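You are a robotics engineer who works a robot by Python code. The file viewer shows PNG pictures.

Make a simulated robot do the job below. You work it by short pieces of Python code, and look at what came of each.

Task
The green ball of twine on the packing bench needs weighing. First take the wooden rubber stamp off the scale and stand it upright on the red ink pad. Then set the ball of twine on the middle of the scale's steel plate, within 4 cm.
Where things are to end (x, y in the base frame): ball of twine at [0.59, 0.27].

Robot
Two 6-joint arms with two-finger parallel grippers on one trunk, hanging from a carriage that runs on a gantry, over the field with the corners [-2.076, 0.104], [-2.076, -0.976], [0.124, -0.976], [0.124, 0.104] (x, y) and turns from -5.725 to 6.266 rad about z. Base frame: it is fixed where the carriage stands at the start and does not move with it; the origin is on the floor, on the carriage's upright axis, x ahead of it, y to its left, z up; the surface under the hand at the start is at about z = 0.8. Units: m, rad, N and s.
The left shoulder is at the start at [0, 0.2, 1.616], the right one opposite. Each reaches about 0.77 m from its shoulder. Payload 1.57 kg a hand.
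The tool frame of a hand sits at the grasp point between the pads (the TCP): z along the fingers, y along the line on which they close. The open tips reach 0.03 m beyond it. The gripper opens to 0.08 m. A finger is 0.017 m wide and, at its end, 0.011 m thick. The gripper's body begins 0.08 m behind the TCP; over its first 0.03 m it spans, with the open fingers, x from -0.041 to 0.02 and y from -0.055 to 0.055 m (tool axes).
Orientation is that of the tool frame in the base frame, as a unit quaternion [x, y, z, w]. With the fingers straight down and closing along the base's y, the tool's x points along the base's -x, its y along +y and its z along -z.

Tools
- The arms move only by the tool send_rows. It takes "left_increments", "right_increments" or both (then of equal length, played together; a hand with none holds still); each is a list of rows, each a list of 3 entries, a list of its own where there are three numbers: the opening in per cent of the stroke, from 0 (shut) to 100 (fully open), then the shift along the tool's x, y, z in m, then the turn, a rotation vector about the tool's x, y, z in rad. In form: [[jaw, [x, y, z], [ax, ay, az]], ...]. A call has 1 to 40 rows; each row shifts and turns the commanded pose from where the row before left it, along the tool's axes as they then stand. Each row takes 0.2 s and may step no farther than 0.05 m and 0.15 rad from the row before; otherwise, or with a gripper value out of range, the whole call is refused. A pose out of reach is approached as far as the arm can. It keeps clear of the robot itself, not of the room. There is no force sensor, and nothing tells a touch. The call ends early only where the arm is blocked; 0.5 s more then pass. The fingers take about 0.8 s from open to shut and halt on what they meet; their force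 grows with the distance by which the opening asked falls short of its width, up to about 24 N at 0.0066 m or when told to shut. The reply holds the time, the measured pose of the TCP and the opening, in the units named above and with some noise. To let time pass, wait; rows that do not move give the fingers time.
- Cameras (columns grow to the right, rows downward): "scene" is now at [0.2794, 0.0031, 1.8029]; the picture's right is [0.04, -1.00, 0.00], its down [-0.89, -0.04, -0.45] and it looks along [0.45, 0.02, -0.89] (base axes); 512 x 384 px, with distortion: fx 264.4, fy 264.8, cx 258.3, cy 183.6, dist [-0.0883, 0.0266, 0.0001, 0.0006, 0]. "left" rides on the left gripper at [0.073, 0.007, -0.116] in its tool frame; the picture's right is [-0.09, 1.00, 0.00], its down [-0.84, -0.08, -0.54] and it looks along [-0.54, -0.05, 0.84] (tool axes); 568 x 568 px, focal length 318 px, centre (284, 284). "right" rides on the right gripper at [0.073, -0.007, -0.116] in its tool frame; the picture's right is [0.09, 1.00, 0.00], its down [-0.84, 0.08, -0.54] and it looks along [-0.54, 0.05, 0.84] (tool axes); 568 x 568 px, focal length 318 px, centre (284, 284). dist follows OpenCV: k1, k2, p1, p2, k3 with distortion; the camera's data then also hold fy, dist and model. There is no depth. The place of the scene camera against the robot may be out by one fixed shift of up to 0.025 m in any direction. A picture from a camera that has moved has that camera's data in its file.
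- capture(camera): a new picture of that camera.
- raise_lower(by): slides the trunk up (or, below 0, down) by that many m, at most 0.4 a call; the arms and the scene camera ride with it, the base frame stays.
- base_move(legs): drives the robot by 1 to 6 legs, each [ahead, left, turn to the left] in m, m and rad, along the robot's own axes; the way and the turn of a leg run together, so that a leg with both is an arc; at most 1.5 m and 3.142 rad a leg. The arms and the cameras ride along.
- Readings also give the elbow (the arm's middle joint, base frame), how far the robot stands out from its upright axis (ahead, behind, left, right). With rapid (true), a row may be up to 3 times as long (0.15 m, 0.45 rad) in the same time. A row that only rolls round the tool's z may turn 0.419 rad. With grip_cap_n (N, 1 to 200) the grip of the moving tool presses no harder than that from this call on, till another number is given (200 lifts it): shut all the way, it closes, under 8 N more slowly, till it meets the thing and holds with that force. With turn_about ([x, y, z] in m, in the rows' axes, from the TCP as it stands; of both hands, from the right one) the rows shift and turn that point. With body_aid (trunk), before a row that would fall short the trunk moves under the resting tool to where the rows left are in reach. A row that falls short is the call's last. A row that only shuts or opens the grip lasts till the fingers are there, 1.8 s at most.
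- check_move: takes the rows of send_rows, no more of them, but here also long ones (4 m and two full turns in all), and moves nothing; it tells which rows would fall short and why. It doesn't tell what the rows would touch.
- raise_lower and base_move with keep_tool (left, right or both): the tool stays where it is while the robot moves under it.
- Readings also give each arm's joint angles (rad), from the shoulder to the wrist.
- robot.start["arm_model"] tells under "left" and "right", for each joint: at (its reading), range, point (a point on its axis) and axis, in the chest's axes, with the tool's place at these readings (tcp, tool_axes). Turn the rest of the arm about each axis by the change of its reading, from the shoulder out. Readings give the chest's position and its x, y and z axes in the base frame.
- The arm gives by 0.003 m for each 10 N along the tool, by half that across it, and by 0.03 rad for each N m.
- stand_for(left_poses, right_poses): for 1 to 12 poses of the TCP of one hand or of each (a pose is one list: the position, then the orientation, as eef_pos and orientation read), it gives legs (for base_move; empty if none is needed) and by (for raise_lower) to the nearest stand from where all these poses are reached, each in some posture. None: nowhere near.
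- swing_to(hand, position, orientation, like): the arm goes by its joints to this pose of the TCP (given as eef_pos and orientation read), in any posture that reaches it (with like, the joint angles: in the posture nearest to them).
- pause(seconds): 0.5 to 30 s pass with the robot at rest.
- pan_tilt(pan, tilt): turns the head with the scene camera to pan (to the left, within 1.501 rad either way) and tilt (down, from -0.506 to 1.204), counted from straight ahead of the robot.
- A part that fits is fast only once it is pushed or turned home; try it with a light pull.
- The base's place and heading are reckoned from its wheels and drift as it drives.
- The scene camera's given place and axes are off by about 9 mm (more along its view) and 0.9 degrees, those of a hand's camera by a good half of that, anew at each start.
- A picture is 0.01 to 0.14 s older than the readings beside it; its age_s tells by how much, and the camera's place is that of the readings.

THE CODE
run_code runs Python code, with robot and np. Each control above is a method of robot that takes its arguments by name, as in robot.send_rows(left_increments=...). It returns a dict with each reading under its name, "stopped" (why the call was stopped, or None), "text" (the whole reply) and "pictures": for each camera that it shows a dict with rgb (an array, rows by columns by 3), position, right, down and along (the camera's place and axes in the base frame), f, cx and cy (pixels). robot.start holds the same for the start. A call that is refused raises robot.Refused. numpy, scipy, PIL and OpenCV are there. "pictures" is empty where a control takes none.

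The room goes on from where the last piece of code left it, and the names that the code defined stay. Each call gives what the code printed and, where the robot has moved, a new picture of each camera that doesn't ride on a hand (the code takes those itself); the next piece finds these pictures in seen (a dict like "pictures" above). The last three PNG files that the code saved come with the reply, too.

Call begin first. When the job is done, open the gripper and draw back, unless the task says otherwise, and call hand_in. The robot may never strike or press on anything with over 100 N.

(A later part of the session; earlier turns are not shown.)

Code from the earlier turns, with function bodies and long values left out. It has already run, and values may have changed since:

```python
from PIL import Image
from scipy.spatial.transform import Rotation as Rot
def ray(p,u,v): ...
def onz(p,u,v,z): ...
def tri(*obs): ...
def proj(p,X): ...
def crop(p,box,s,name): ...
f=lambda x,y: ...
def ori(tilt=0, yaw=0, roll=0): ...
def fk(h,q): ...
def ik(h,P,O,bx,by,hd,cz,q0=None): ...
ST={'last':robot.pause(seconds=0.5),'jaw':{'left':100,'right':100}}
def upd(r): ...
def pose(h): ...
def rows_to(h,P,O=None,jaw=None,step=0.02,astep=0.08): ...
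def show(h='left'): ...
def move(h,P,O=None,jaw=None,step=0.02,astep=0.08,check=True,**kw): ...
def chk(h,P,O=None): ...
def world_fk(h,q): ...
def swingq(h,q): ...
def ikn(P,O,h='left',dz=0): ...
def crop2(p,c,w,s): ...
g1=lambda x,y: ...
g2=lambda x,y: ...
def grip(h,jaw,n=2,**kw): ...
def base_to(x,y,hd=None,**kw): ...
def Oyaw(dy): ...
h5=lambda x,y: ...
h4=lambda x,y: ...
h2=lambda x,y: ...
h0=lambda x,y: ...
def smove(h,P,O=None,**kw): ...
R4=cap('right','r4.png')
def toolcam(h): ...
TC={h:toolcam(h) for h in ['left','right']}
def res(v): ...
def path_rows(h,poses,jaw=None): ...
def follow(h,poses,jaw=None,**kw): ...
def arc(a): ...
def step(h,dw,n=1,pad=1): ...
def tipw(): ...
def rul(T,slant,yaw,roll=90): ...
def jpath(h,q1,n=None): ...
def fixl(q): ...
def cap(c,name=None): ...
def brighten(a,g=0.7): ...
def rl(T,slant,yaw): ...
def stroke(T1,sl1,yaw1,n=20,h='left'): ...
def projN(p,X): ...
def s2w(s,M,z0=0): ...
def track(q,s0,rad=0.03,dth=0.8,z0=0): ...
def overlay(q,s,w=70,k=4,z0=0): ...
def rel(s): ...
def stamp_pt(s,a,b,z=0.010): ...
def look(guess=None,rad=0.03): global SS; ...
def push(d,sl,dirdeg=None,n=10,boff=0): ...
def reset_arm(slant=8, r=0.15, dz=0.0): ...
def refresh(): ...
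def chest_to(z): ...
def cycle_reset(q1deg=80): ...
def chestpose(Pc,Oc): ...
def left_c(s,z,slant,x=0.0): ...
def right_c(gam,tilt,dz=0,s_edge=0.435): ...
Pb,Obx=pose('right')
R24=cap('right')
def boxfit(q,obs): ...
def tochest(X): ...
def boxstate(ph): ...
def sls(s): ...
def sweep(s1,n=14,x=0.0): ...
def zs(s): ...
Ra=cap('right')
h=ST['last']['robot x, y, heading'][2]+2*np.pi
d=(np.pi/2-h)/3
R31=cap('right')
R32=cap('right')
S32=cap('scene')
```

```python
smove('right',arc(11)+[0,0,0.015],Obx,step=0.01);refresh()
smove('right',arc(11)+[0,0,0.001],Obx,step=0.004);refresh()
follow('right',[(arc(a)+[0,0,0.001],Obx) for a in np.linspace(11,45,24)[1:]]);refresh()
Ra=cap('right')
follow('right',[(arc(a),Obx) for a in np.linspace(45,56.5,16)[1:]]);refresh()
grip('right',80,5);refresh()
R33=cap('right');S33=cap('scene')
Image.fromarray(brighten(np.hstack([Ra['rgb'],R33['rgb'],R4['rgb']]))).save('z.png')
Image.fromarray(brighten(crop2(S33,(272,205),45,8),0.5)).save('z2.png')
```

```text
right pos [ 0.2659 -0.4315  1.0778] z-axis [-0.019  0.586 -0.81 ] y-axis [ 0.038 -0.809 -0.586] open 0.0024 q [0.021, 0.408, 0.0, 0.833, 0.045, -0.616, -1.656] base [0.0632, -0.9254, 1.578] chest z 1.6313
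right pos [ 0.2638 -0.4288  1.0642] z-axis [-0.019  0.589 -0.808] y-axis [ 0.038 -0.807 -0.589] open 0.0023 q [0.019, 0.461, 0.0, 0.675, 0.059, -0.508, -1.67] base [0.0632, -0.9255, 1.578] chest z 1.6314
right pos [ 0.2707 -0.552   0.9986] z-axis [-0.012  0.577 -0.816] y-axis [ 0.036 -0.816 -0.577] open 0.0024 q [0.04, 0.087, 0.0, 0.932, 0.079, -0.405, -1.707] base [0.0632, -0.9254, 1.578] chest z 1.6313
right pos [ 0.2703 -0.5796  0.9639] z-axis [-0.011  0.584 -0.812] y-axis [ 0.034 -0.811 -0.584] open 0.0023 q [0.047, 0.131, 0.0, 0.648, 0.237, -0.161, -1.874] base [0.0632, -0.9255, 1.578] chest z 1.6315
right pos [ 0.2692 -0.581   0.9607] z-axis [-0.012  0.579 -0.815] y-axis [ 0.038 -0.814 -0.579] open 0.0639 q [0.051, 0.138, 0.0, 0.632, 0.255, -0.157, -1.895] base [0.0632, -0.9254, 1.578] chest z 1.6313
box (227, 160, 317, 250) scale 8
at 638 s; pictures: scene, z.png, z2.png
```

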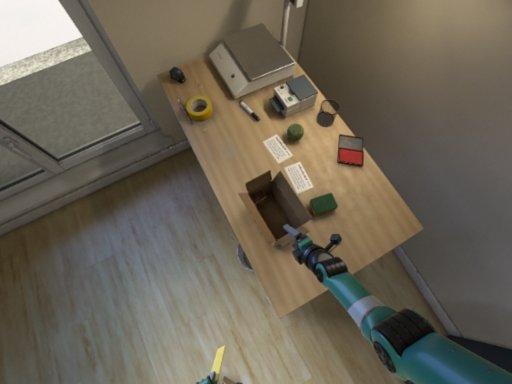

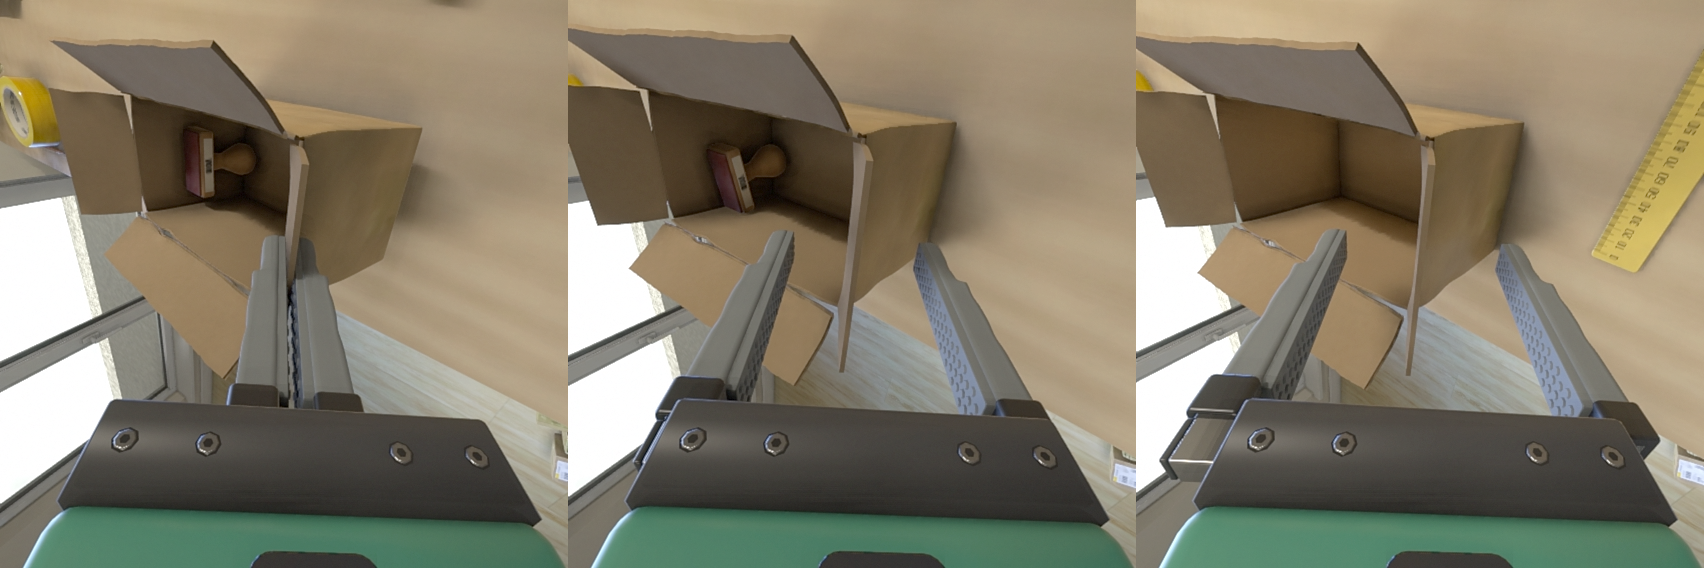

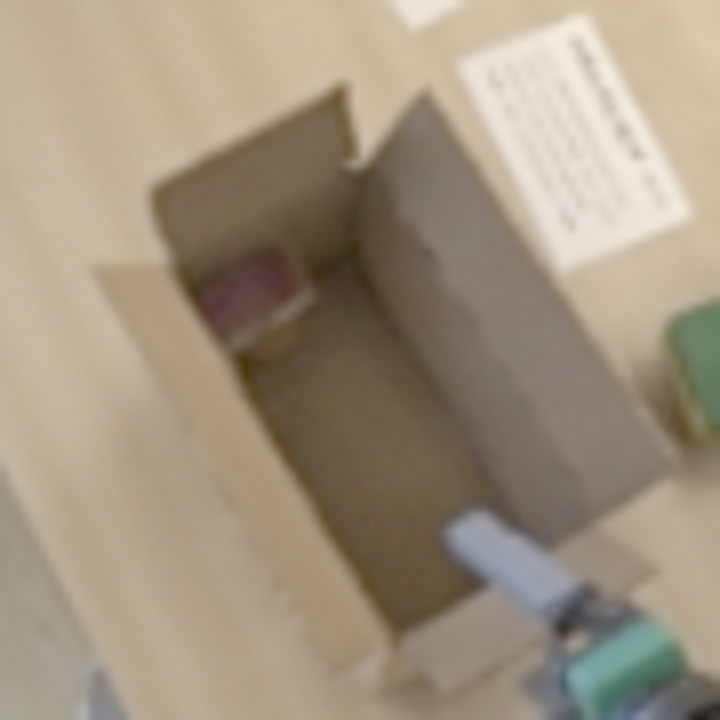

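```python
p,o=pose('right')
smove('right',p-0.09*o.apply([0,0,1]),o)
smove('right',[0.255,-0.52,1.07],ori(30,92,-90));refresh()
R34=cap('right')
smove('right',[0.245,-0.43,1.045],ori(25,92,-90));refresh()
R35=cap('right')
X=[0.25,-0.375,0.86]
Image.fromarray(brighten(np.hstack([crop2(R34,proj(R34,X),90,4),crop2(R35,proj(R35,X),90,4)]),0.55)).save('z.png')
```

```text
right pos [ 0.2717 -0.6346  1.0342] z-axis [-0.013  0.579 -0.815] y-axis [ 0.036 -0.815 -0.579] open 0.0639 q [0.072, -0.264, 0.0, 1.478, 0.093, -0.602, -1.737] base [0.0632, -0.9254, 1.578] chest z 1.6313
right pos [ 0.2542 -0.5192  1.0694] z-axis [-0.022  0.5   -0.866] y-axis [ 0.029 -0.865 -0.5  ] open 0.0639 q [-0.007, 0.112, 0.0, 1.302, 0.019, -0.89, -1.602] base [0.0632, -0.9254, 1.578] chest z 1.6313
right hand would fall short: row 6, 7 (row 6: the arm is stretched; short by 0.008 m and 0.0 rad; the last pose is in reach with the trunk moved by -0.05 m; with body_aid the robot looks for a place from which the rows are in reach)
Traceback (most recent call last):
  File "code86", line 6, in <module>
    smove('right',[0.245,-0.43,1.045],ori(25,92,-90));refresh()
    ~~~~~^^^^^^^^^^^^^^^^^^^^^^^^^^^^^^^^^^^^^^^^^^^^
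  File "code25", line 5, in smove
    print(r['text'][:500]);raise RuntimeError('not in reach')
                           ^^^^^^^^^^^^^^^^^^^^^^^^^^^^^^^^^^
RuntimeError: not in reach
at 643 s; pictures: scene
```

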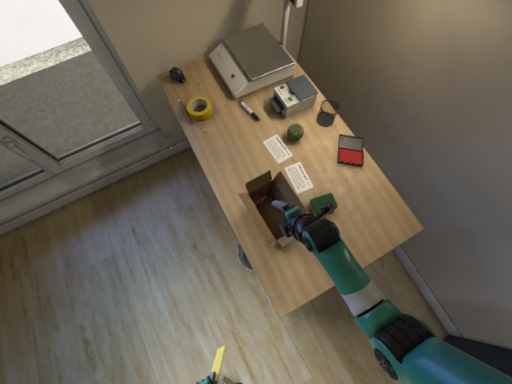

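```python
smove('right',[0.255,-0.62,1.06],ori(30,92,0));refresh()
base_to(0.063,-0.72);refresh();show('right')
smove('right',[0.245,-0.42,1.03],ori(25,92,0));refresh()
R35=cap('right')
smove('right',[0.25,-0.385,0.99],ori(16,92,0));refresh()
R36=cap('right')
X=[0.25,-0.375,0.86]
Image.fromarray(brighten(np.hstack([crop2(R35,proj(R35,X),110,3),crop2(R36,proj(R36,X),110,3)]),0.55)).save('z.png')
```

```text
right pos [ 0.2563 -0.6194  1.0621] z-axis [-0.012  0.499 -0.867] y-axis [-0.999 -0.039 -0.009] open 0.0639 q [-0.021, -0.218, 0.0, 1.618, -0.002, -0.876, -0.014] base [0.0632, -0.9254, 1.578] chest z 1.6313
left pos [-0.134  -0.6169  0.9326] z-axis [-0.     0.114 -0.993] y-axis [ 0.004 -0.993 -0.114] open 0.0025 q [-0.021, -0.358, 0.0, 1.211, -0.007, -0.74, 1.593] base [0.0695, -0.7201, 1.575] chest z 1.6323
right pos [ 0.2564 -0.4138  1.061 ] z-axis [-0.014  0.5   -0.866] y-axis [-0.999 -0.042 -0.008] open 0.0639 q [-0.023, -0.216, 0.0, 1.614, -0.003, -0.874, -0.012] base [0.0694, -0.7198, 1.575] chest z 1.6323
right pos [ 0.2444 -0.4196  1.0298] z-axis [-0.014  0.424 -0.906] y-axis [-0.999 -0.032  0.   ] open 0.0639 q [-0.077, -0.154, 0.0, 1.456, -0.03, -0.866, 0.068] base [0.0695, -0.7196, 1.575] chest z 1.6323
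right pos [ 0.2508 -0.3866  0.9898] z-axis [-0.009  0.276 -0.961] y-axis [-0.999 -0.036 -0.001] open 0.0639 q [-0.037, 0.133, 0.0, 1.0, 0.0, -0.853, 0.007] base [0.0695, -0.7197, 1.575] chest z 1.6323
box (169, 28, 389, 248) scale 3
box (175, 47, 395, 267) scale 3
at 656 s; pictures: scene, z.png
```

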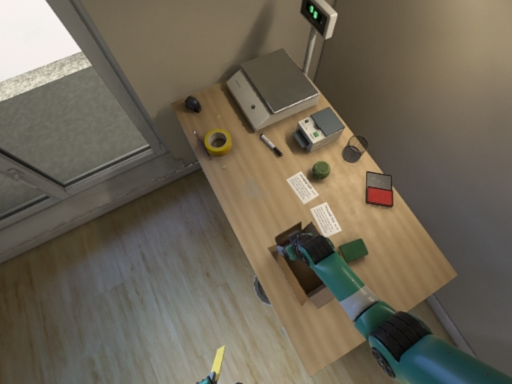

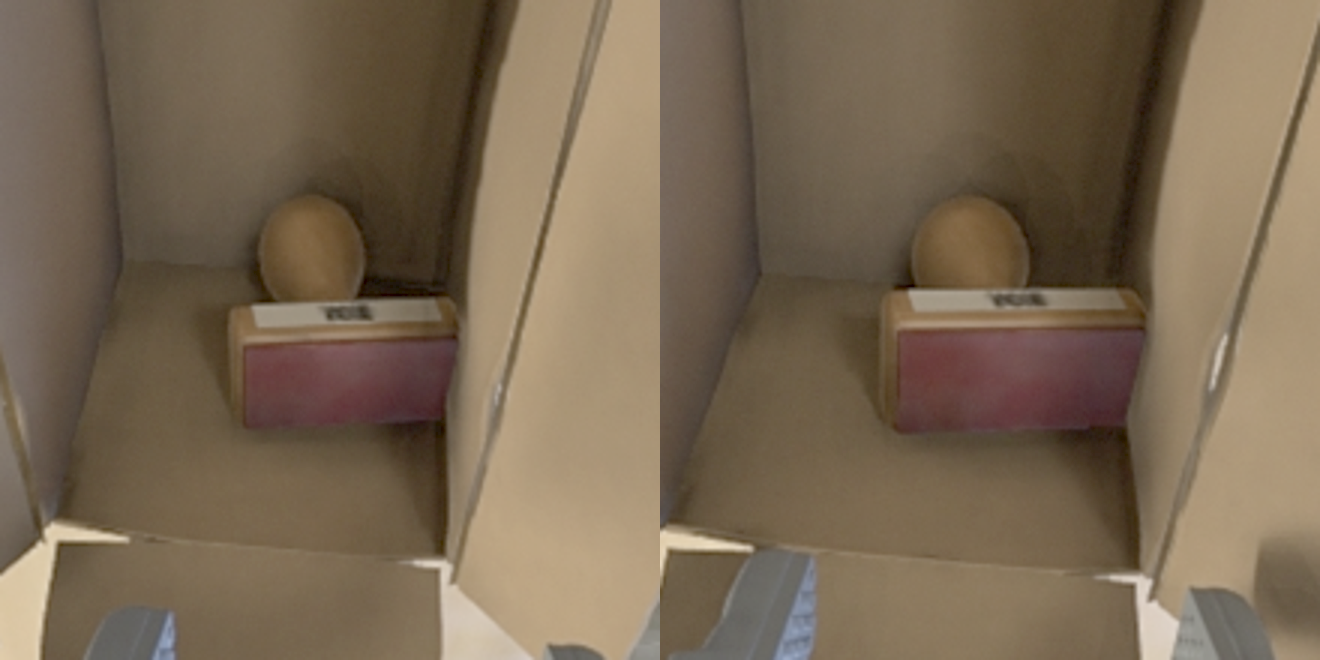

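```python
a35=lambda x,y:(R35,169+x/3-0.33,28+y/3-0.33)
a36=lambda x,y:(R36,175+(x-660)/3-0.33,47+y/3-0.33)
Image.fromarray(brighten(crop2(R33,(180,175),60,6),0.55)).save('z.png')
for n,a,b in [('near+x',(246,343),(900,331)),('far+x',(247,428),(898,431)),('near-x',(456,337),(1143,327)),('far-x',(445,420),(1127,425)),('knob',(312,252),(970,250)),('bottom corner +x',(123,260),(762,273)),('rim -x',(447,558),(1140,574)),('rim+x',(50,520),(660,527))]:
    print(n,tri(a35(*a),a36(*b)),onz(*a36(*b),0.88).round(4))
print(tri((R33,140,148),a36(898,431)),tri((R33,157,153),a36(900,331)),tri((R33,173,211),a36(1143,327)),tri((R33,201,160),a36(970,250)))
```

```text
box (120, 115, 240, 235) scale 6
near+x (array([ 0.2715, -0.3874,  0.888 ]), [0.0004, 0.0004]) [ 0.2715 -0.3831  0.88  ]
far+x (array([ 0.27  , -0.3688,  0.8966]), [0.0003, 0.0003]) [ 0.2706 -0.3579  0.88  ]
near-x (array([ 0.2193, -0.3923,  0.8819]), [0.0002, 0.0002]) [ 0.2187 -0.3913  0.88  ]
far-x (array([ 0.2181, -0.3714,  0.8871]), [0.0, 0.0]) [ 0.2165 -0.3671  0.88  ]
knob (array([ 0.2578, -0.3863,  0.8419]), [0.0001, 0.0001]) [ 0.258  -0.4026  0.88  ]
bottom corner +x (array([ 0.3152, -0.3611,  0.8156]), [0.001, 0.001]) [ 0.3012 -0.392   0.88  ]
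rim -x (array([ 0.2171, -0.365 ,  0.9316]), [0.0001, 0.0001]) [ 0.2023 -0.3224  0.88  ]
rim+x (array([ 0.3147, -0.362 ,  0.9303]), [0.0007, 0.0007]) [ 0.3318 -0.3201  0.88  ]
(array([ 0.2701, -0.3555,  0.8755]), [0.0008, 0.0008]) (array([ 0.2712, -0.3813,  0.8759]), [0.0006, 0.0006]) (array([ 0.2153, -0.3842,  0.865 ]), [0.0004, 0.0004]) (array([ 0.2577, -0.377 ,  0.8205]), [0.0003, 0.0003])
at 656 s; pictures: z.png
```

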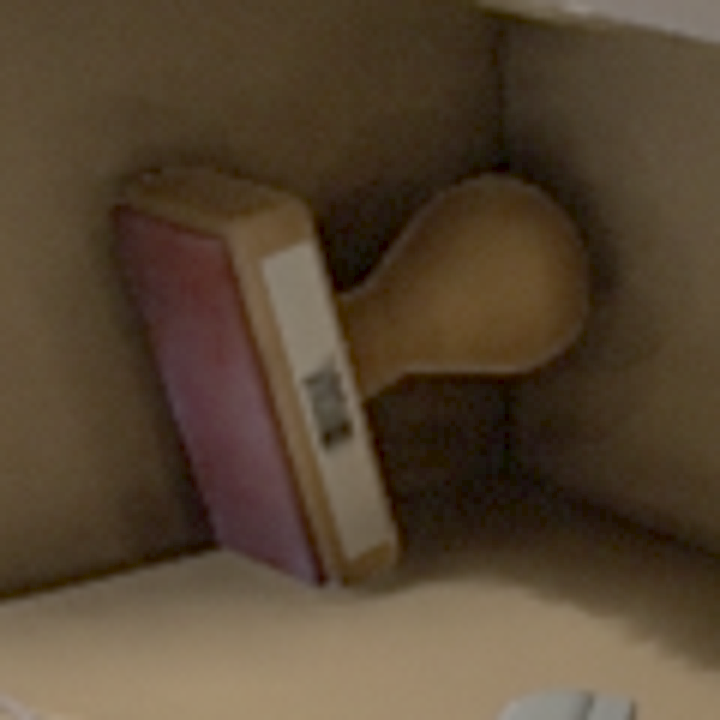

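```python
Ot=ori(18,92,0);zt=Ot.apply([0,0,1])
def tipmove(T,O=None,**kw):
    O=Ot if O is None else O
    r=smove('right',np.array(T)-0.03*O.apply([0,0,1]),O,**kw);refresh();p,o=pose('right');print('tips',(p+o.apply([0,0,0.03])).round(4))
grip('right',0,5)
tipmove([0.256,-0.372,0.965])
upd(robot.raise_lower(by=-0.06));refresh()
tipmove([0.256,-0.370,0.893],step=0.006)
R37=cap('right')
Image.fromarray(brighten(crop2(R37,(290,230),130,3),0.55)).save('z.png')
```

```text
right pos [ 0.2508 -0.3865  0.9898] z-axis [-0.01   0.277 -0.961] y-axis [-0.999 -0.034  0.001] open 0.0 q [-0.037, 0.131, 0.0, 1.002, -0.002, -0.853, 0.009] base [0.0695, -0.7196, 1.575] chest z 1.6323
right pos [ 0.2547 -0.38    0.9938] z-axis [-0.01   0.303 -0.953] y-axis [-0.999 -0.036 -0.001] open 0.0 q [-0.021, 0.122, 0.0, 1.023, 0.0, -0.838, -0.01] base [0.0695, -0.7196, 1.575] chest z 1.6323
tips [ 0.2543 -0.3711  0.965 ]
right pos [ 0.2556 -0.3794  0.9224] z-axis [-0.01   0.311 -0.95 ] y-axis [-0.999 -0.034 -0.001] open 0.0 q [-0.014, 0.154, 0.0, 0.918, 0.007, -0.752, -0.021] base [0.0695, -0.7196, 1.575] chest z 1.5728
tips [ 0.2552 -0.3701  0.8938]
box (160, 100, 420, 360) scale 3
at 663 s; pictures: scene, z.png
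```

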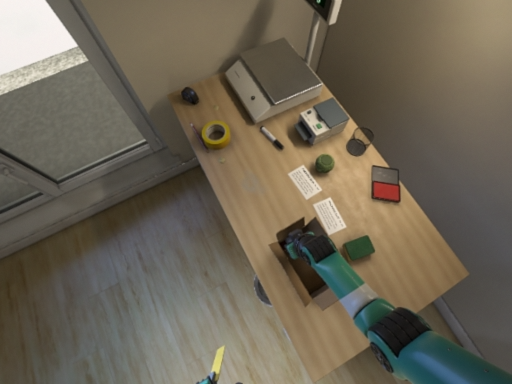

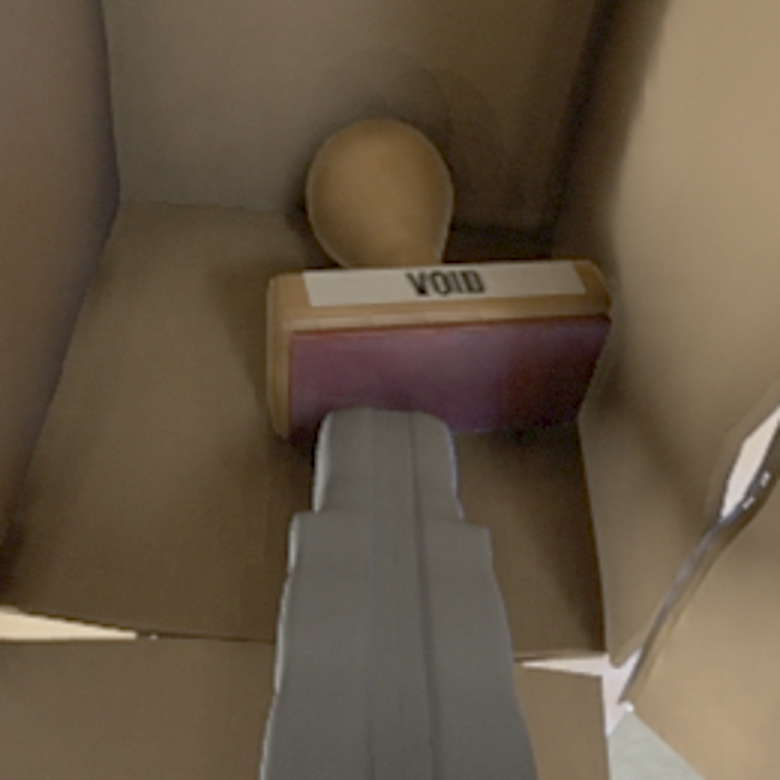

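```python
a37=lambda x,y:(R37,160+x/3-0.33,100+y/3-0.33)
print(tri(a37(291,333),a36(900,331)),tri(a37(610,316),a36(1143,327)),tri(a37(291,333),(R33,157,153)))
ims=[];zc=pose('right')[0][2]
for i in range(7):
    d=-0.005 if i==0 else -0.002
    p=step('right',[0,0,d]);zc+=d;refresh();p=pose('right')[0];print(i,p,round(zc,4),'tip z',round(p[2]-0.0285,4))
    ims.append(brighten(crop2(cap('right'),(300,210),75,2),0.55))
    if p[2]-zc>0.0022 or p[2]-0.0285<0.8815: break
Image.fromarray(np.hstack(ims)).save('z.png')
```

```text
(array([ 0.2714, -0.3843,  0.8822]), [0.0001, 0.0001]) (array([ 0.2167, -0.3868,  0.8706]), [0.0001, 0.0001]) (array([ 0.271 , -0.3795,  0.8751]), [0.001, 0.001])
0 [ 0.2562 -0.3791  0.9174] 0.9173 tip z 0.8889
box (225, 135, 375, 285) scale 2
1 [ 0.2558 -0.3791  0.9164] 0.9153 tip z 0.8879
box (225, 135, 375, 285) scale 2
2 [ 0.2561 -0.3787  0.9159] 0.9133 tip z 0.8874
box (225, 135, 375, 285) scale 2
at 666 s; pictures: scene, z.png
```

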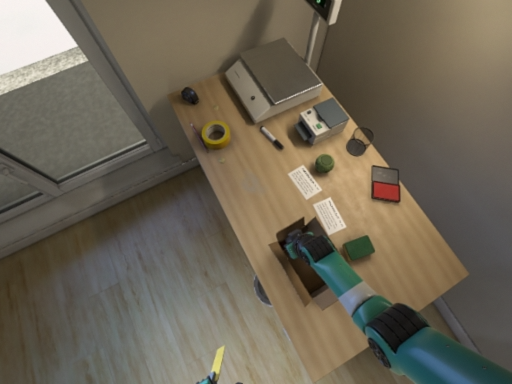

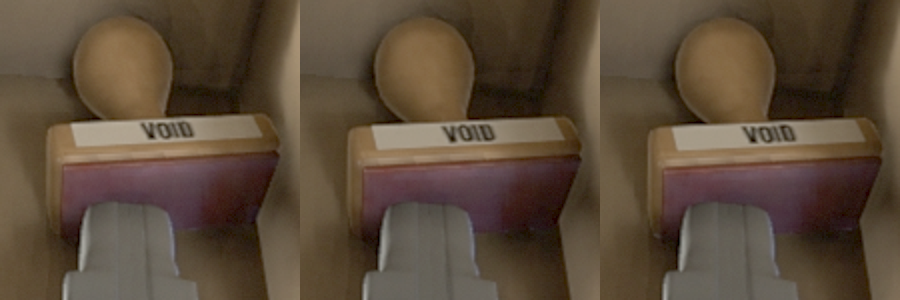

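```python
print(step('right',[0.003,-0.012,0.0005],n=5));Ra=cap('right')
print(step('right',[0.003,-0.014,0.0],n=5));refresh();Rb=cap('right')
print(step('right',[0,0,0.03],n=4));refresh();R38=cap('right')
Image.fromarray(brighten(np.hstack([i['rgb'][:400] for i in (Ra,Rb,R38)]),0.55)).save('z.png')
```

```text
[ 0.2601 -0.3899  0.915 ]
[ 0.2635 -0.4049  0.9144]
[ 0.2625 -0.4054  0.9433]
at 671 s; pictures: scene, z.png
```

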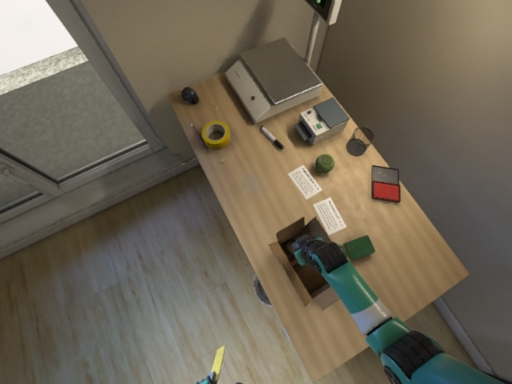

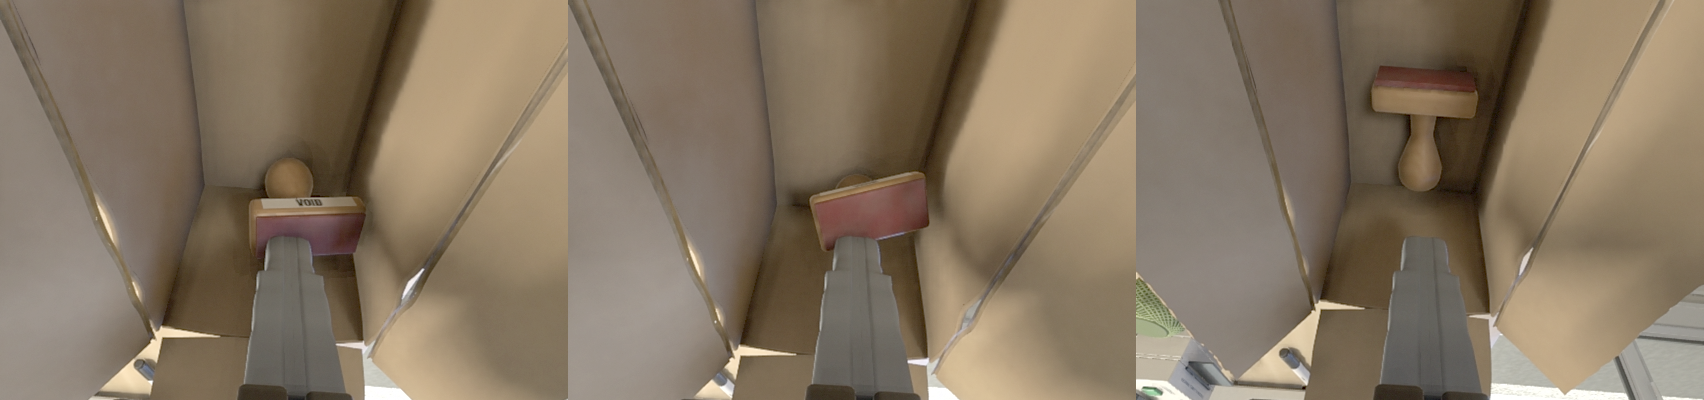

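```python
def ontool(u,v,x,h='right'):
    o,d=ray(TC[h],u,v);return (o+d*(x-o[0])/d[0]).round(4)
for n,uv in dict(plateL=(107,399),plateR=(484,419),plateL2=(58,503),plateR2=(541,520),greenL=(66,510),greenR=(530,527),carrL=(52,412),carrL0=(75,375),carrR0=(497,402)).items():
    print(n,[ontool(*uv,x) for x in (0.012,0.02,0.028)])
tipmove([0.262,-0.41,0.90],ori(4,92,0),jaw=45,step=0.008)
R39=cap('right')
Image.fromarray(brighten(R39['rgb'],0.6)).save('z.png')
Image.fromarray(brighten(np.hstack([crop2(R38,(288,130),80,4),crop2(R39,proj(R39,[0.26,-0.405,0.82]),80,4)]),0.55)).save('z2.png')
```

```text
plateL [array([ 0.012 , -0.0384, -0.0737]), array([ 0.02  , -0.0341, -0.0795]), array([ 0.028 , -0.0299, -0.0853])]
plateR [array([ 0.012 ,  0.0449, -0.0732]), array([ 0.02  ,  0.0381, -0.079 ]), array([ 0.028 ,  0.0313, -0.0848])]
plateL2 [array([ 0.012 , -0.0371, -0.0934]), array([ 0.02  , -0.033 , -0.0966]), array([ 0.028 , -0.0289, -0.0997])]
plateR2 [array([ 0.012 ,  0.0445, -0.0928]), array([ 0.02  ,  0.0378, -0.0961]), array([ 0.028 ,  0.031 , -0.0993])]
greenL [array([ 0.012 , -0.0353, -0.0943]), array([ 0.02  , -0.0315, -0.0974]), array([ 0.028 , -0.0276, -0.1004])]
greenR [array([ 0.012 ,  0.0417, -0.094 ]), array([ 0.02  ,  0.0353, -0.097 ]), array([ 0.028 ,  0.029 , -0.1001])]
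carrL [array([ 0.012 , -0.0475, -0.0775]), array([ 0.02  , -0.042 , -0.0828]), array([ 0.028 , -0.0366, -0.088 ])]
carrL0 [array([ 0.012 , -0.0481, -0.068 ]), array([ 0.02  , -0.0425, -0.0746]), array([ 0.028 , -0.037 , -0.0811])]
carrR0 [array([ 0.012 ,  0.0508, -0.0682]), array([ 0.02  ,  0.0433, -0.0747]), array([ 0.028 ,  0.0357, -0.0812])]
right hand would fall short: row 3, 4 (row 3: joint 5 at its end (1 is at the shoulder); short by 0.003 m and 0.087 rad; no clear posture reaches the last pose from here; it does with the tool turned by [0.175, 0.192, 0.017] rad about the base axes; with body_aid the robot looks for a place from which the rows are in reach)
Traceback (most recent call last):
  File "code92", line 6, in <module>
    tipmove([0.262,-0.41,0.90],ori(4,92,0),jaw=45,step=0.008)
    ~~~~~~~^^^^^^^^^^^^^^^^^^^^^^^^^^^^^^^^^^^^^^^^^^^^^^^^^^
  File "code89", line 5, in tipmove
    r=smove('right',np.array(T)-0.03*O.apply([0,0,1]),O,**kw);refresh();p,o=pose('right');print('tips',(p+o.apply([0,0,0.03])).round(4))
  File "code25", line 5, in smove
    print(r['text'][:500]);raise RuntimeError('not in reach')
                           ^^^^^^^^^^^^^^^^^^^^^^^^^^^^^^^^^^
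RuntimeError: not in reach
at 671 s; pictures: scene
```

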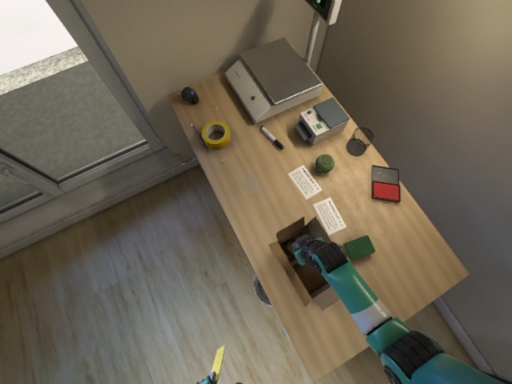

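```python
upd(robot.raise_lower(by=0.06));refresh()
base_to(0.063,-0.62,keep_tool='right');refresh();show('right')
On=ori(5,92,0)
tipmove([0.262,-0.408,0.895],On,jaw=45,step=0.008)
R39=cap('right')
Image.fromarray(brighten(R39['rgb'],0.6)).save('z.png')
Image.fromarray(brighten(np.hstack([crop2(R38,(288,130),80,4),crop2(R39,proj(R39,[0.26,-0.405,0.82]),80,4)]),0.55)).save('z2.png')
```

```text
left pos [-0.1413 -0.5177  0.9329] z-axis [-0.     0.114 -0.993] y-axis [ 0.004 -0.993 -0.114] open 0.0025 q [-0.021, -0.36, 0.0, 1.213, -0.007, -0.742, 1.595] base [0.0555, -0.6222, 1.578] chest z 1.6327
right pos [ 0.2622 -0.4061  1.0027] z-axis [-0.008  0.313 -0.95 ] y-axis [-0.999 -0.034 -0.003] open 0.0 q [0.056, -0.314, 0.0, 1.51, 0.033, -0.88, -0.103] base [0.0555, -0.6221, 1.578] chest z 1.6327
right pos [ 0.2625 -0.4113  0.9246] z-axis [-0.003  0.089 -0.996] y-axis [-0.999 -0.034 -0.   ] open 0.0357 q [0.04, 0.009, 0.0, 0.841, 0.01, -0.759, -0.077] base [0.0555, -0.6221, 1.578] chest z 1.6327
tips [ 0.2623 -0.4085  0.8947]
box (208, 50, 368, 210) scale 4
box (208, 119, 368, 279) scale 4
at 680 s; pictures: scene, z.png, z2.png
```

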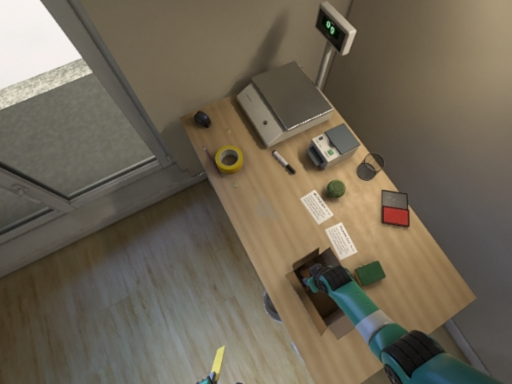

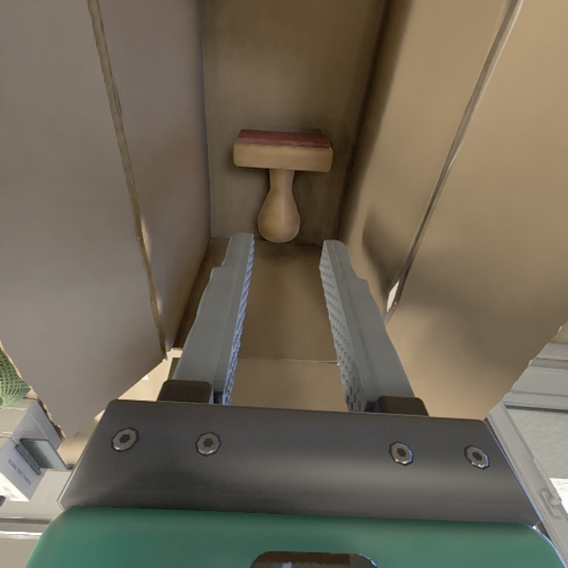

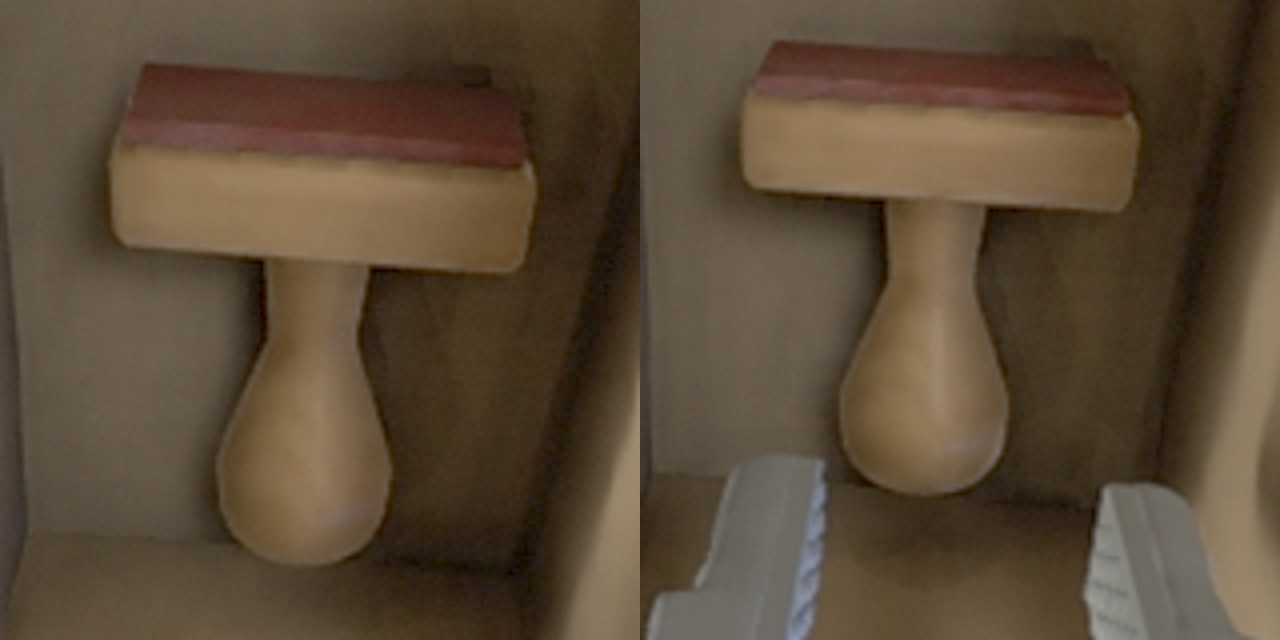

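```python
for x in (0.006,-0.006): print([proj(TC['right'],[x,y,0.03]).round(1) for y in (-0.0178,0.0178)],[proj(TC['right'],[x,y,0.03]).round(1) for y in (-0.04,0.04)])
def fixr(q,dx=4.5,dy=-1.5):
    q=dict(q);q['cx']=284+dx;q['cy']=284+dy;return q
b39=lambda x,y:(fixr(R39),208+(x-640)/4-0.375,119+y/4-0.375)
b38=lambda x,y:(fixr(R38),208+x/4-0.375,50+y/4-0.375)
for n,a,b,z in [('knob',(304,474),(924,410),0.8185),('shoulder+x',(122,246),(750,189),0.832),('shoulder-x',(518,272),(1125,211),0.832),('neck min',(314,330),(933,265),0.818)]:
    print(n,onz(*b39(*b),z).round(4),onz(*b38(*a),z).round(4),tri(b38(*a),b39(*b)))
for uv in [(210,237),(337,247)]: print('bottom corner',onz(fixr(R39),*uv,0.803))
for uv in [(165,358),(387,322),(95,0),(518,0)]: print('rim',onz(fixr(R39),*uv,0.929))
```

```text
[array([249. , 233.6]), array([319.5, 239.7])] [array([204.2, 229.8]), array([362.7, 243.4])]
[array([248.2, 254.9]), array([316. , 260.5])] [array([205.2, 251.4]), array([357.6, 264. ])]
knob [ 0.2681 -0.3847  0.8185] [ 0.2671 -0.3828  0.8185] (array([ 0.2681, -0.3951,  0.8388]), [0.0004, 0.0004])
shoulder+x [ 0.2995 -0.426   0.832 ] [ 0.2987 -0.4246  0.832 ] (array([ 0.2971, -0.4311,  0.847 ]), [0.0004, 0.0004])
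shoulder-x [ 0.2407 -0.4302  0.832 ] [ 0.2392 -0.4288  0.832 ] (array([ 0.2424, -0.435 ,  0.8469]), [0.0006, 0.0006])
neck min [ 0.2695 -0.4122  0.818 ] [ 0.2684 -0.4092  0.818 ] (array([ 0.2695, -0.4242,  0.8493]), [0.0005, 0.0005])
bottom corner [ 0.32266211 -0.35488171  0.803     ]
bottom corner [ 0.21630424 -0.35924764  0.803     ]
rim [ 0.32015504 -0.35633551  0.929     ]
rim [ 0.21552286 -0.39686384  0.929     ]
rim [ 0.32202269 -0.49529846  0.929     ]
rim [ 0.21862328 -0.50838122  0.929     ]
at 680 s; pictures: none, as the robot has not moved
```

```python
_cap2=cap
def cap(c,name=None):
    q=_cap2(c,name)
    return fixr(q) if c=='right' else q
On=ori(3,93.5,0)
tipmove([0.2697,-0.4135,0.885],On,step=0.006)
upd(robot.raise_lower(by=-0.045));refresh();show('right')
R40=cap('right');p,o=pose('right');print(p+o.apply([0,0,0.03]))
Image.fromarray(brighten(crop2(R40,(288,220),120,3),0.55)).save('z.png')
```

```text
right pos [ 0.269  -0.4156  0.915 ] z-axis [-0.002  0.054 -0.999] y-axis [-0.998 -0.058 -0.002] open 0.0357 q [0.073, 0.079, 0.0, 0.681, 0.009, -0.709, -0.134] base [0.0555, -0.6221, 1.578] chest z 1.6327
tips [ 0.269  -0.4142  0.885 ]
right pos [ 0.2698 -0.4147  0.8697] z-axis [ 0.001  0.051 -0.999] y-axis [-0.998 -0.058 -0.004] open 0.0357 q [0.072, 0.08, 0.0, 0.681, 0.007, -0.71, -0.133] base [0.0555, -0.6221, 1.578] chest z 1.5882
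[ 0.26984051 -0.41317116  0.83973901]
box (168, 100, 408, 340) scale 3
at 683 s; pictures: scene, z.png
```

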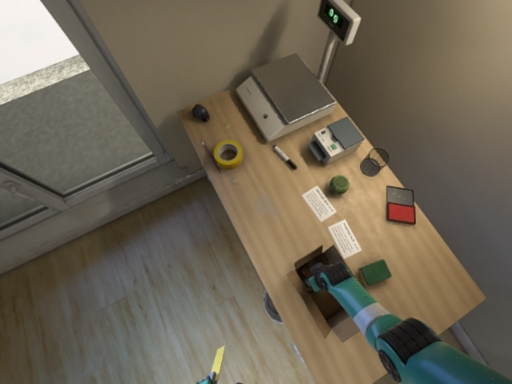

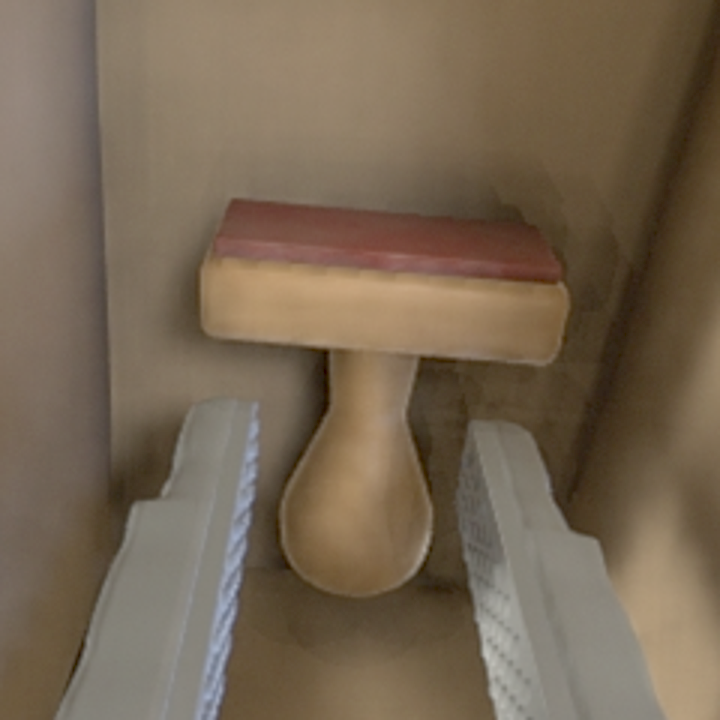

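```python
print(step('right',[0,-0.003,0],n=2));refresh()
upd(robot.raise_lower(by=-0.015));refresh();Ra=cap('right')
p,o=pose('right');T=p+o.apply([0,0,0.03]);print(T)
upd(robot.raise_lower(by=float(0.8085-T[2])));refresh()
p,o=pose('right');print(p+o.apply([0,0,0.03]));Rb=cap('right')
grip('right',0,6,grip_cap_n=200);refresh();R41=cap('right')
Image.fromarray(brighten(np.hstack([crop2(i,(288,230),100,2) for i in (Ra,Rb,R41)]),0.55)).save('z.png')
```

```text
[ 0.2699 -0.4186  0.8699]
[ 0.26974051 -0.41617116  0.82603901]
[ 0.26964051 -0.41637116  0.80643901]
right pos [ 0.2695 -0.4178  0.8364] z-axis [ 0.001  0.051 -0.999] y-axis [-0.998 -0.058 -0.004] open 0.0157 q [0.075, 0.07, 0.0, 0.689, 0.009, -0.709, -0.134] base [0.0555, -0.6221, 1.578] chest z 1.5557
box (188, 130, 388, 330) scale 2
box (188, 130, 388, 330) scale 2
box (188, 130, 388, 330) scale 2
at 690 s; pictures: scene, z.png
```

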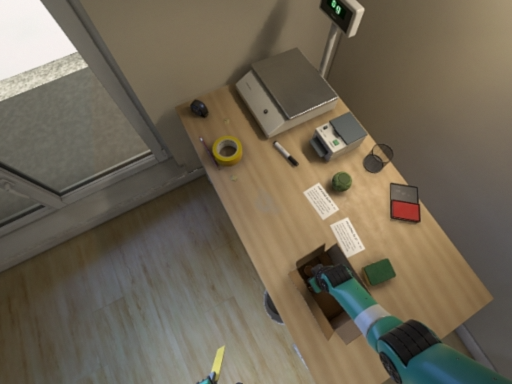

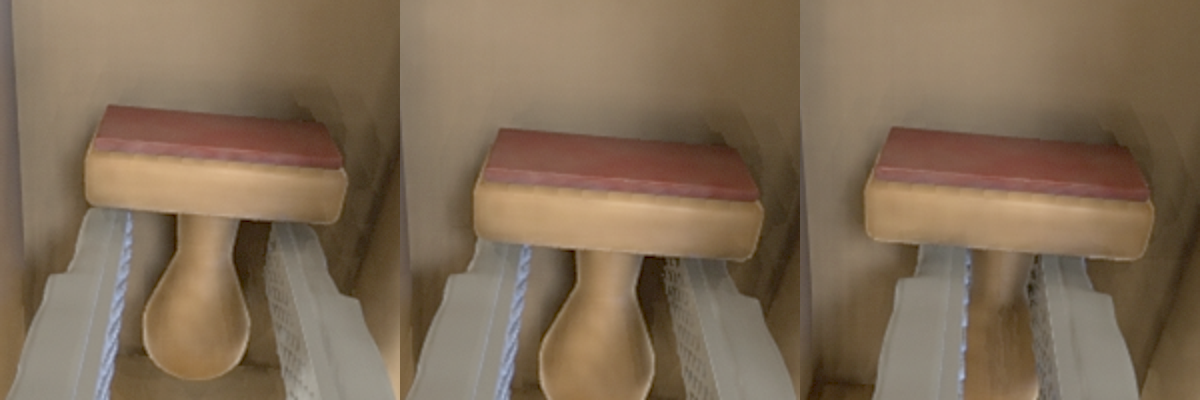

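```python
print(step('right',[0,0,0.01],n=4));refresh();Ra=cap('right')
upd(robot.pause(seconds=15));Rb=cap('right');show('right')
upd(robot.raise_lower(by=0.077));refresh();show('right');Rc=cap('right')
Image.fromarray(brighten(np.hstack([crop2(i,(288,250),100,2) for i in (R41,Ra,Rb,Rc)]),0.55)).save('z.png')
```

```text
[ 0.2699 -0.4169  0.8479]
right pos [ 0.2698 -0.4169  0.8479] z-axis [ 0.001  0.051 -0.999] y-axis [-0.998 -0.058 -0.004] open 0.0157 q [0.072, 0.012, 0.0, 0.834, 0.007, -0.796, -0.131] base [0.0555, -0.6221, 1.578] chest z 1.5557
right pos [ 0.2692 -0.4184  0.9244] z-axis [ 0.001  0.051 -0.999] y-axis [-0.998 -0.058 -0.004] open 0.0157 q [0.072, 0.014, 0.0, 0.833, 0.007, -0.796, -0.131] base [0.0555, -0.6221, 1.578] chest z 1.6319
box (188, 150, 388, 350) scale 2
box (188, 150, 388, 350) scale 2
box (188, 150, 388, 350) scale 2
box (188, 150, 388, 350) scale 2
at 709 s; pictures: scene, z.png
```

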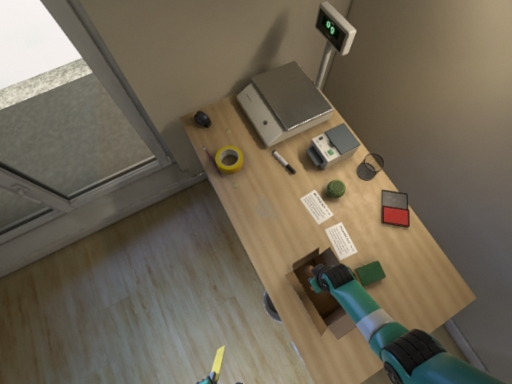

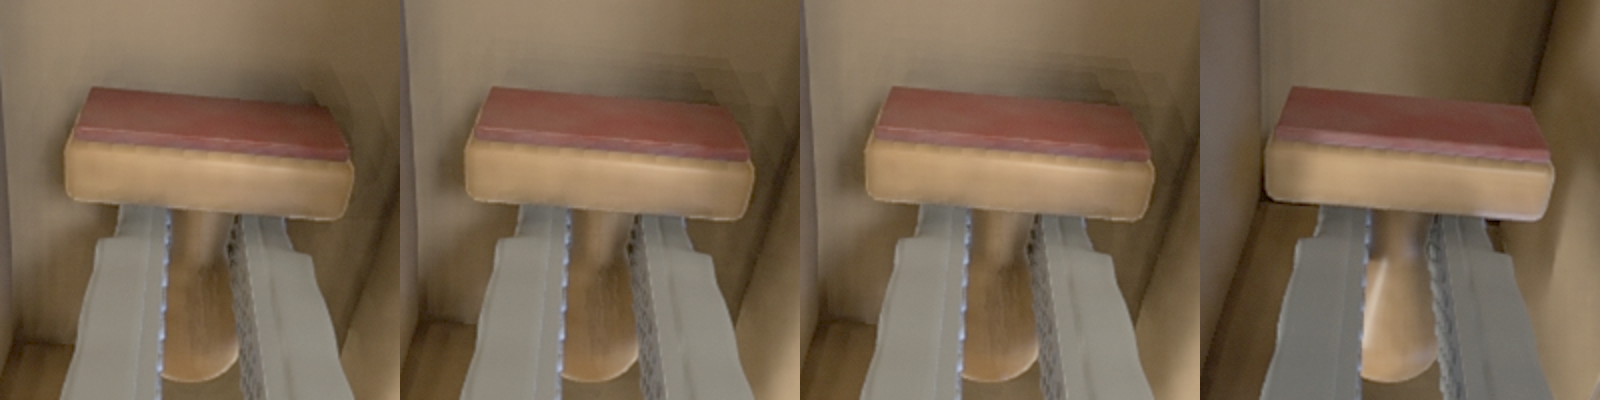

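```python
Pn,On=pose('right');ZN=0.8364-0.803
def Otilt(t,dy=0):
    return Rot.from_euler('z',dy,degrees=True)*Rot.from_rotvec(On.apply([0,1,0])*np.radians(-t))*On
print(Otilt(22).apply([0,0,1]))
tipmove([0.269,-0.405,1.01],Otilt(23),step=0.008,astep=0.04)
tipmove([0.28,-0.25,1.01],Otilt(25),step=0.01)
print(ST['last']['right_opening'])
base_to(0.07,-0.47,keep_tool='right');refresh();show('right')
tipmove([0.30,-0.16,0.96],Otilt(16),step=0.01,astep=0.04)
base_to(0.085,-0.37,keep_tool='right');refresh();show('right')
R42=cap('right','z.png')
```

```text
[-0.02048197  0.42074179 -0.90694919]
right pos [ 0.2703 -0.4185  1.036 ] z-axis [-0.028  0.431 -0.902] y-axis [-0.998 -0.06   0.002] open 0.0157 q [0.188, -0.463, 0.0, 1.707, 0.145, -0.813, -0.319] base [0.0555, -0.6221, 1.578] chest z 1.6319
tips [ 0.2694 -0.4057  1.0088]
right pos [ 0.2809 -0.2636  1.0369] z-axis [-0.028  0.466 -0.884] y-axis [-0.998 -0.061 -0.001] open 0.0157 q [0.124, 0.007, 0.0, 1.306, 0.11, -0.834, -0.232] base [0.0555, -0.6221, 1.578] chest z 1.6319
tips [ 0.2803 -0.2496  1.0104]
0.0157
left pos [-0.1276 -0.3667  0.9321] z-axis [-0.     0.114 -0.993] y-axis [ 0.004 -0.993 -0.114] open 0.0025 q [-0.021, -0.358, 0.0, 1.21, -0.007, -0.738, 1.595] base [0.0694, -0.4697, 1.579] chest z 1.6323
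right pos [ 0.2806 -0.2642  1.0379] z-axis [-0.022  0.474 -0.88 ] y-axis [-0.998 -0.058 -0.006] open 0.0157 q [0.148, -0.48, 0.0, 1.703, 0.134, -0.742, -0.281] base [0.0694, -0.4696, 1.579] chest z 1.6323
right pos [ 0.3002 -0.1709  0.9889] z-axis [-0.014  0.325 -0.946] y-axis [-0.998 -0.059 -0.006] open 0.0157 q [0.147, -0.021, 0.0, 1.169, 0.084, -0.827, -0.251] base [0.0694, -0.4696, 1.579] chest z 1.6323
tips [ 0.2996 -0.1607  0.9606]
left pos [-0.112  -0.2672  0.9338] z-axis [-0.     0.112 -0.994] y-axis [ 0.002 -0.994 -0.112] open 0.0025 q [-0.023, -0.358, 0.0, 1.208, -0.007, -0.738, 1.595] base [0.0863, -0.3707, 1.58] chest z 1.6325
right pos [ 0.3007 -0.1707  0.9892] z-axis [-0.016  0.323 -0.946] y-axis [-0.998 -0.061 -0.004] open 0.0157 q [0.131, -0.337, 0.0, 1.454, 0.079, -0.792, -0.236] base [0.0863, -0.3707, 1.58] chest z 1.6325
at 731 s; pictures: scene, z.png
```

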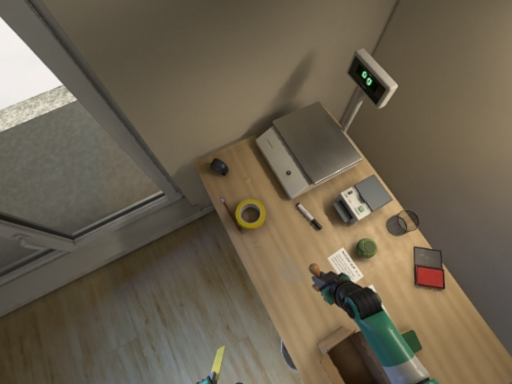

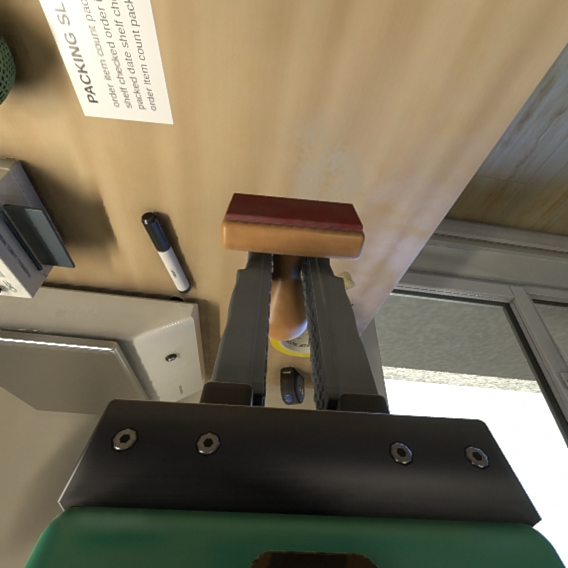

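```python
smove('right',[0.31,-0.15,0.925],Otilt(0,86.5),step=0.008,astep=0.08);refresh()
upd(robot.raise_lower(by=-0.08));refresh();show('right')
z=pose('right')[0][2]
print(step('right',[0,0,0.8336-z],n=4));refresh();show('right')
LAY=pose('right')
grip('right',35,4);refresh()
upd(robot.raise_lower(by=0.08));refresh()
R43=cap('right','z.png')
```

```text
right pos [ 0.3095 -0.1485  0.9254] z-axis [-0.05   0.004 -0.999] y-axis [-0.002 -1.    -0.004] open 0.0157 q [0.154, 0.143, 0.0, 0.66, 0.07, -0.808, -1.768] base [0.0863, -0.3706, 1.58] chest z 1.6325
right pos [ 0.3081 -0.1501  0.8457] z-axis [-0.05   0.004 -0.999] y-axis [-0.002 -1.    -0.004] open 0.0157 q [0.152, 0.143, 0.0, 0.66, 0.07, -0.808, -1.766] base [0.0863, -0.3707, 1.58] chest z 1.5522
[ 0.3097 -0.1511  0.8334]
right pos [ 0.3097 -0.1507  0.8336] z-axis [-0.05   0.004 -0.999] y-axis [-0.002 -1.    -0.004] open 0.0157 q [0.155, 0.265, 0.0, 0.36, 0.086, -0.63, -1.789] base [0.0863, -0.3707, 1.58] chest z 1.5516
right pos [ 0.3097 -0.1507  0.8336] z-axis [-0.05   0.004 -0.999] y-axis [-0.002 -1.    -0.004] open 0.0277 q [0.155, 0.265, 0.0, 0.36, 0.086, -0.63, -1.789] base [0.0863, -0.3707, 1.58] chest z 1.5516
at 745 s; pictures: scene, z.png
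```

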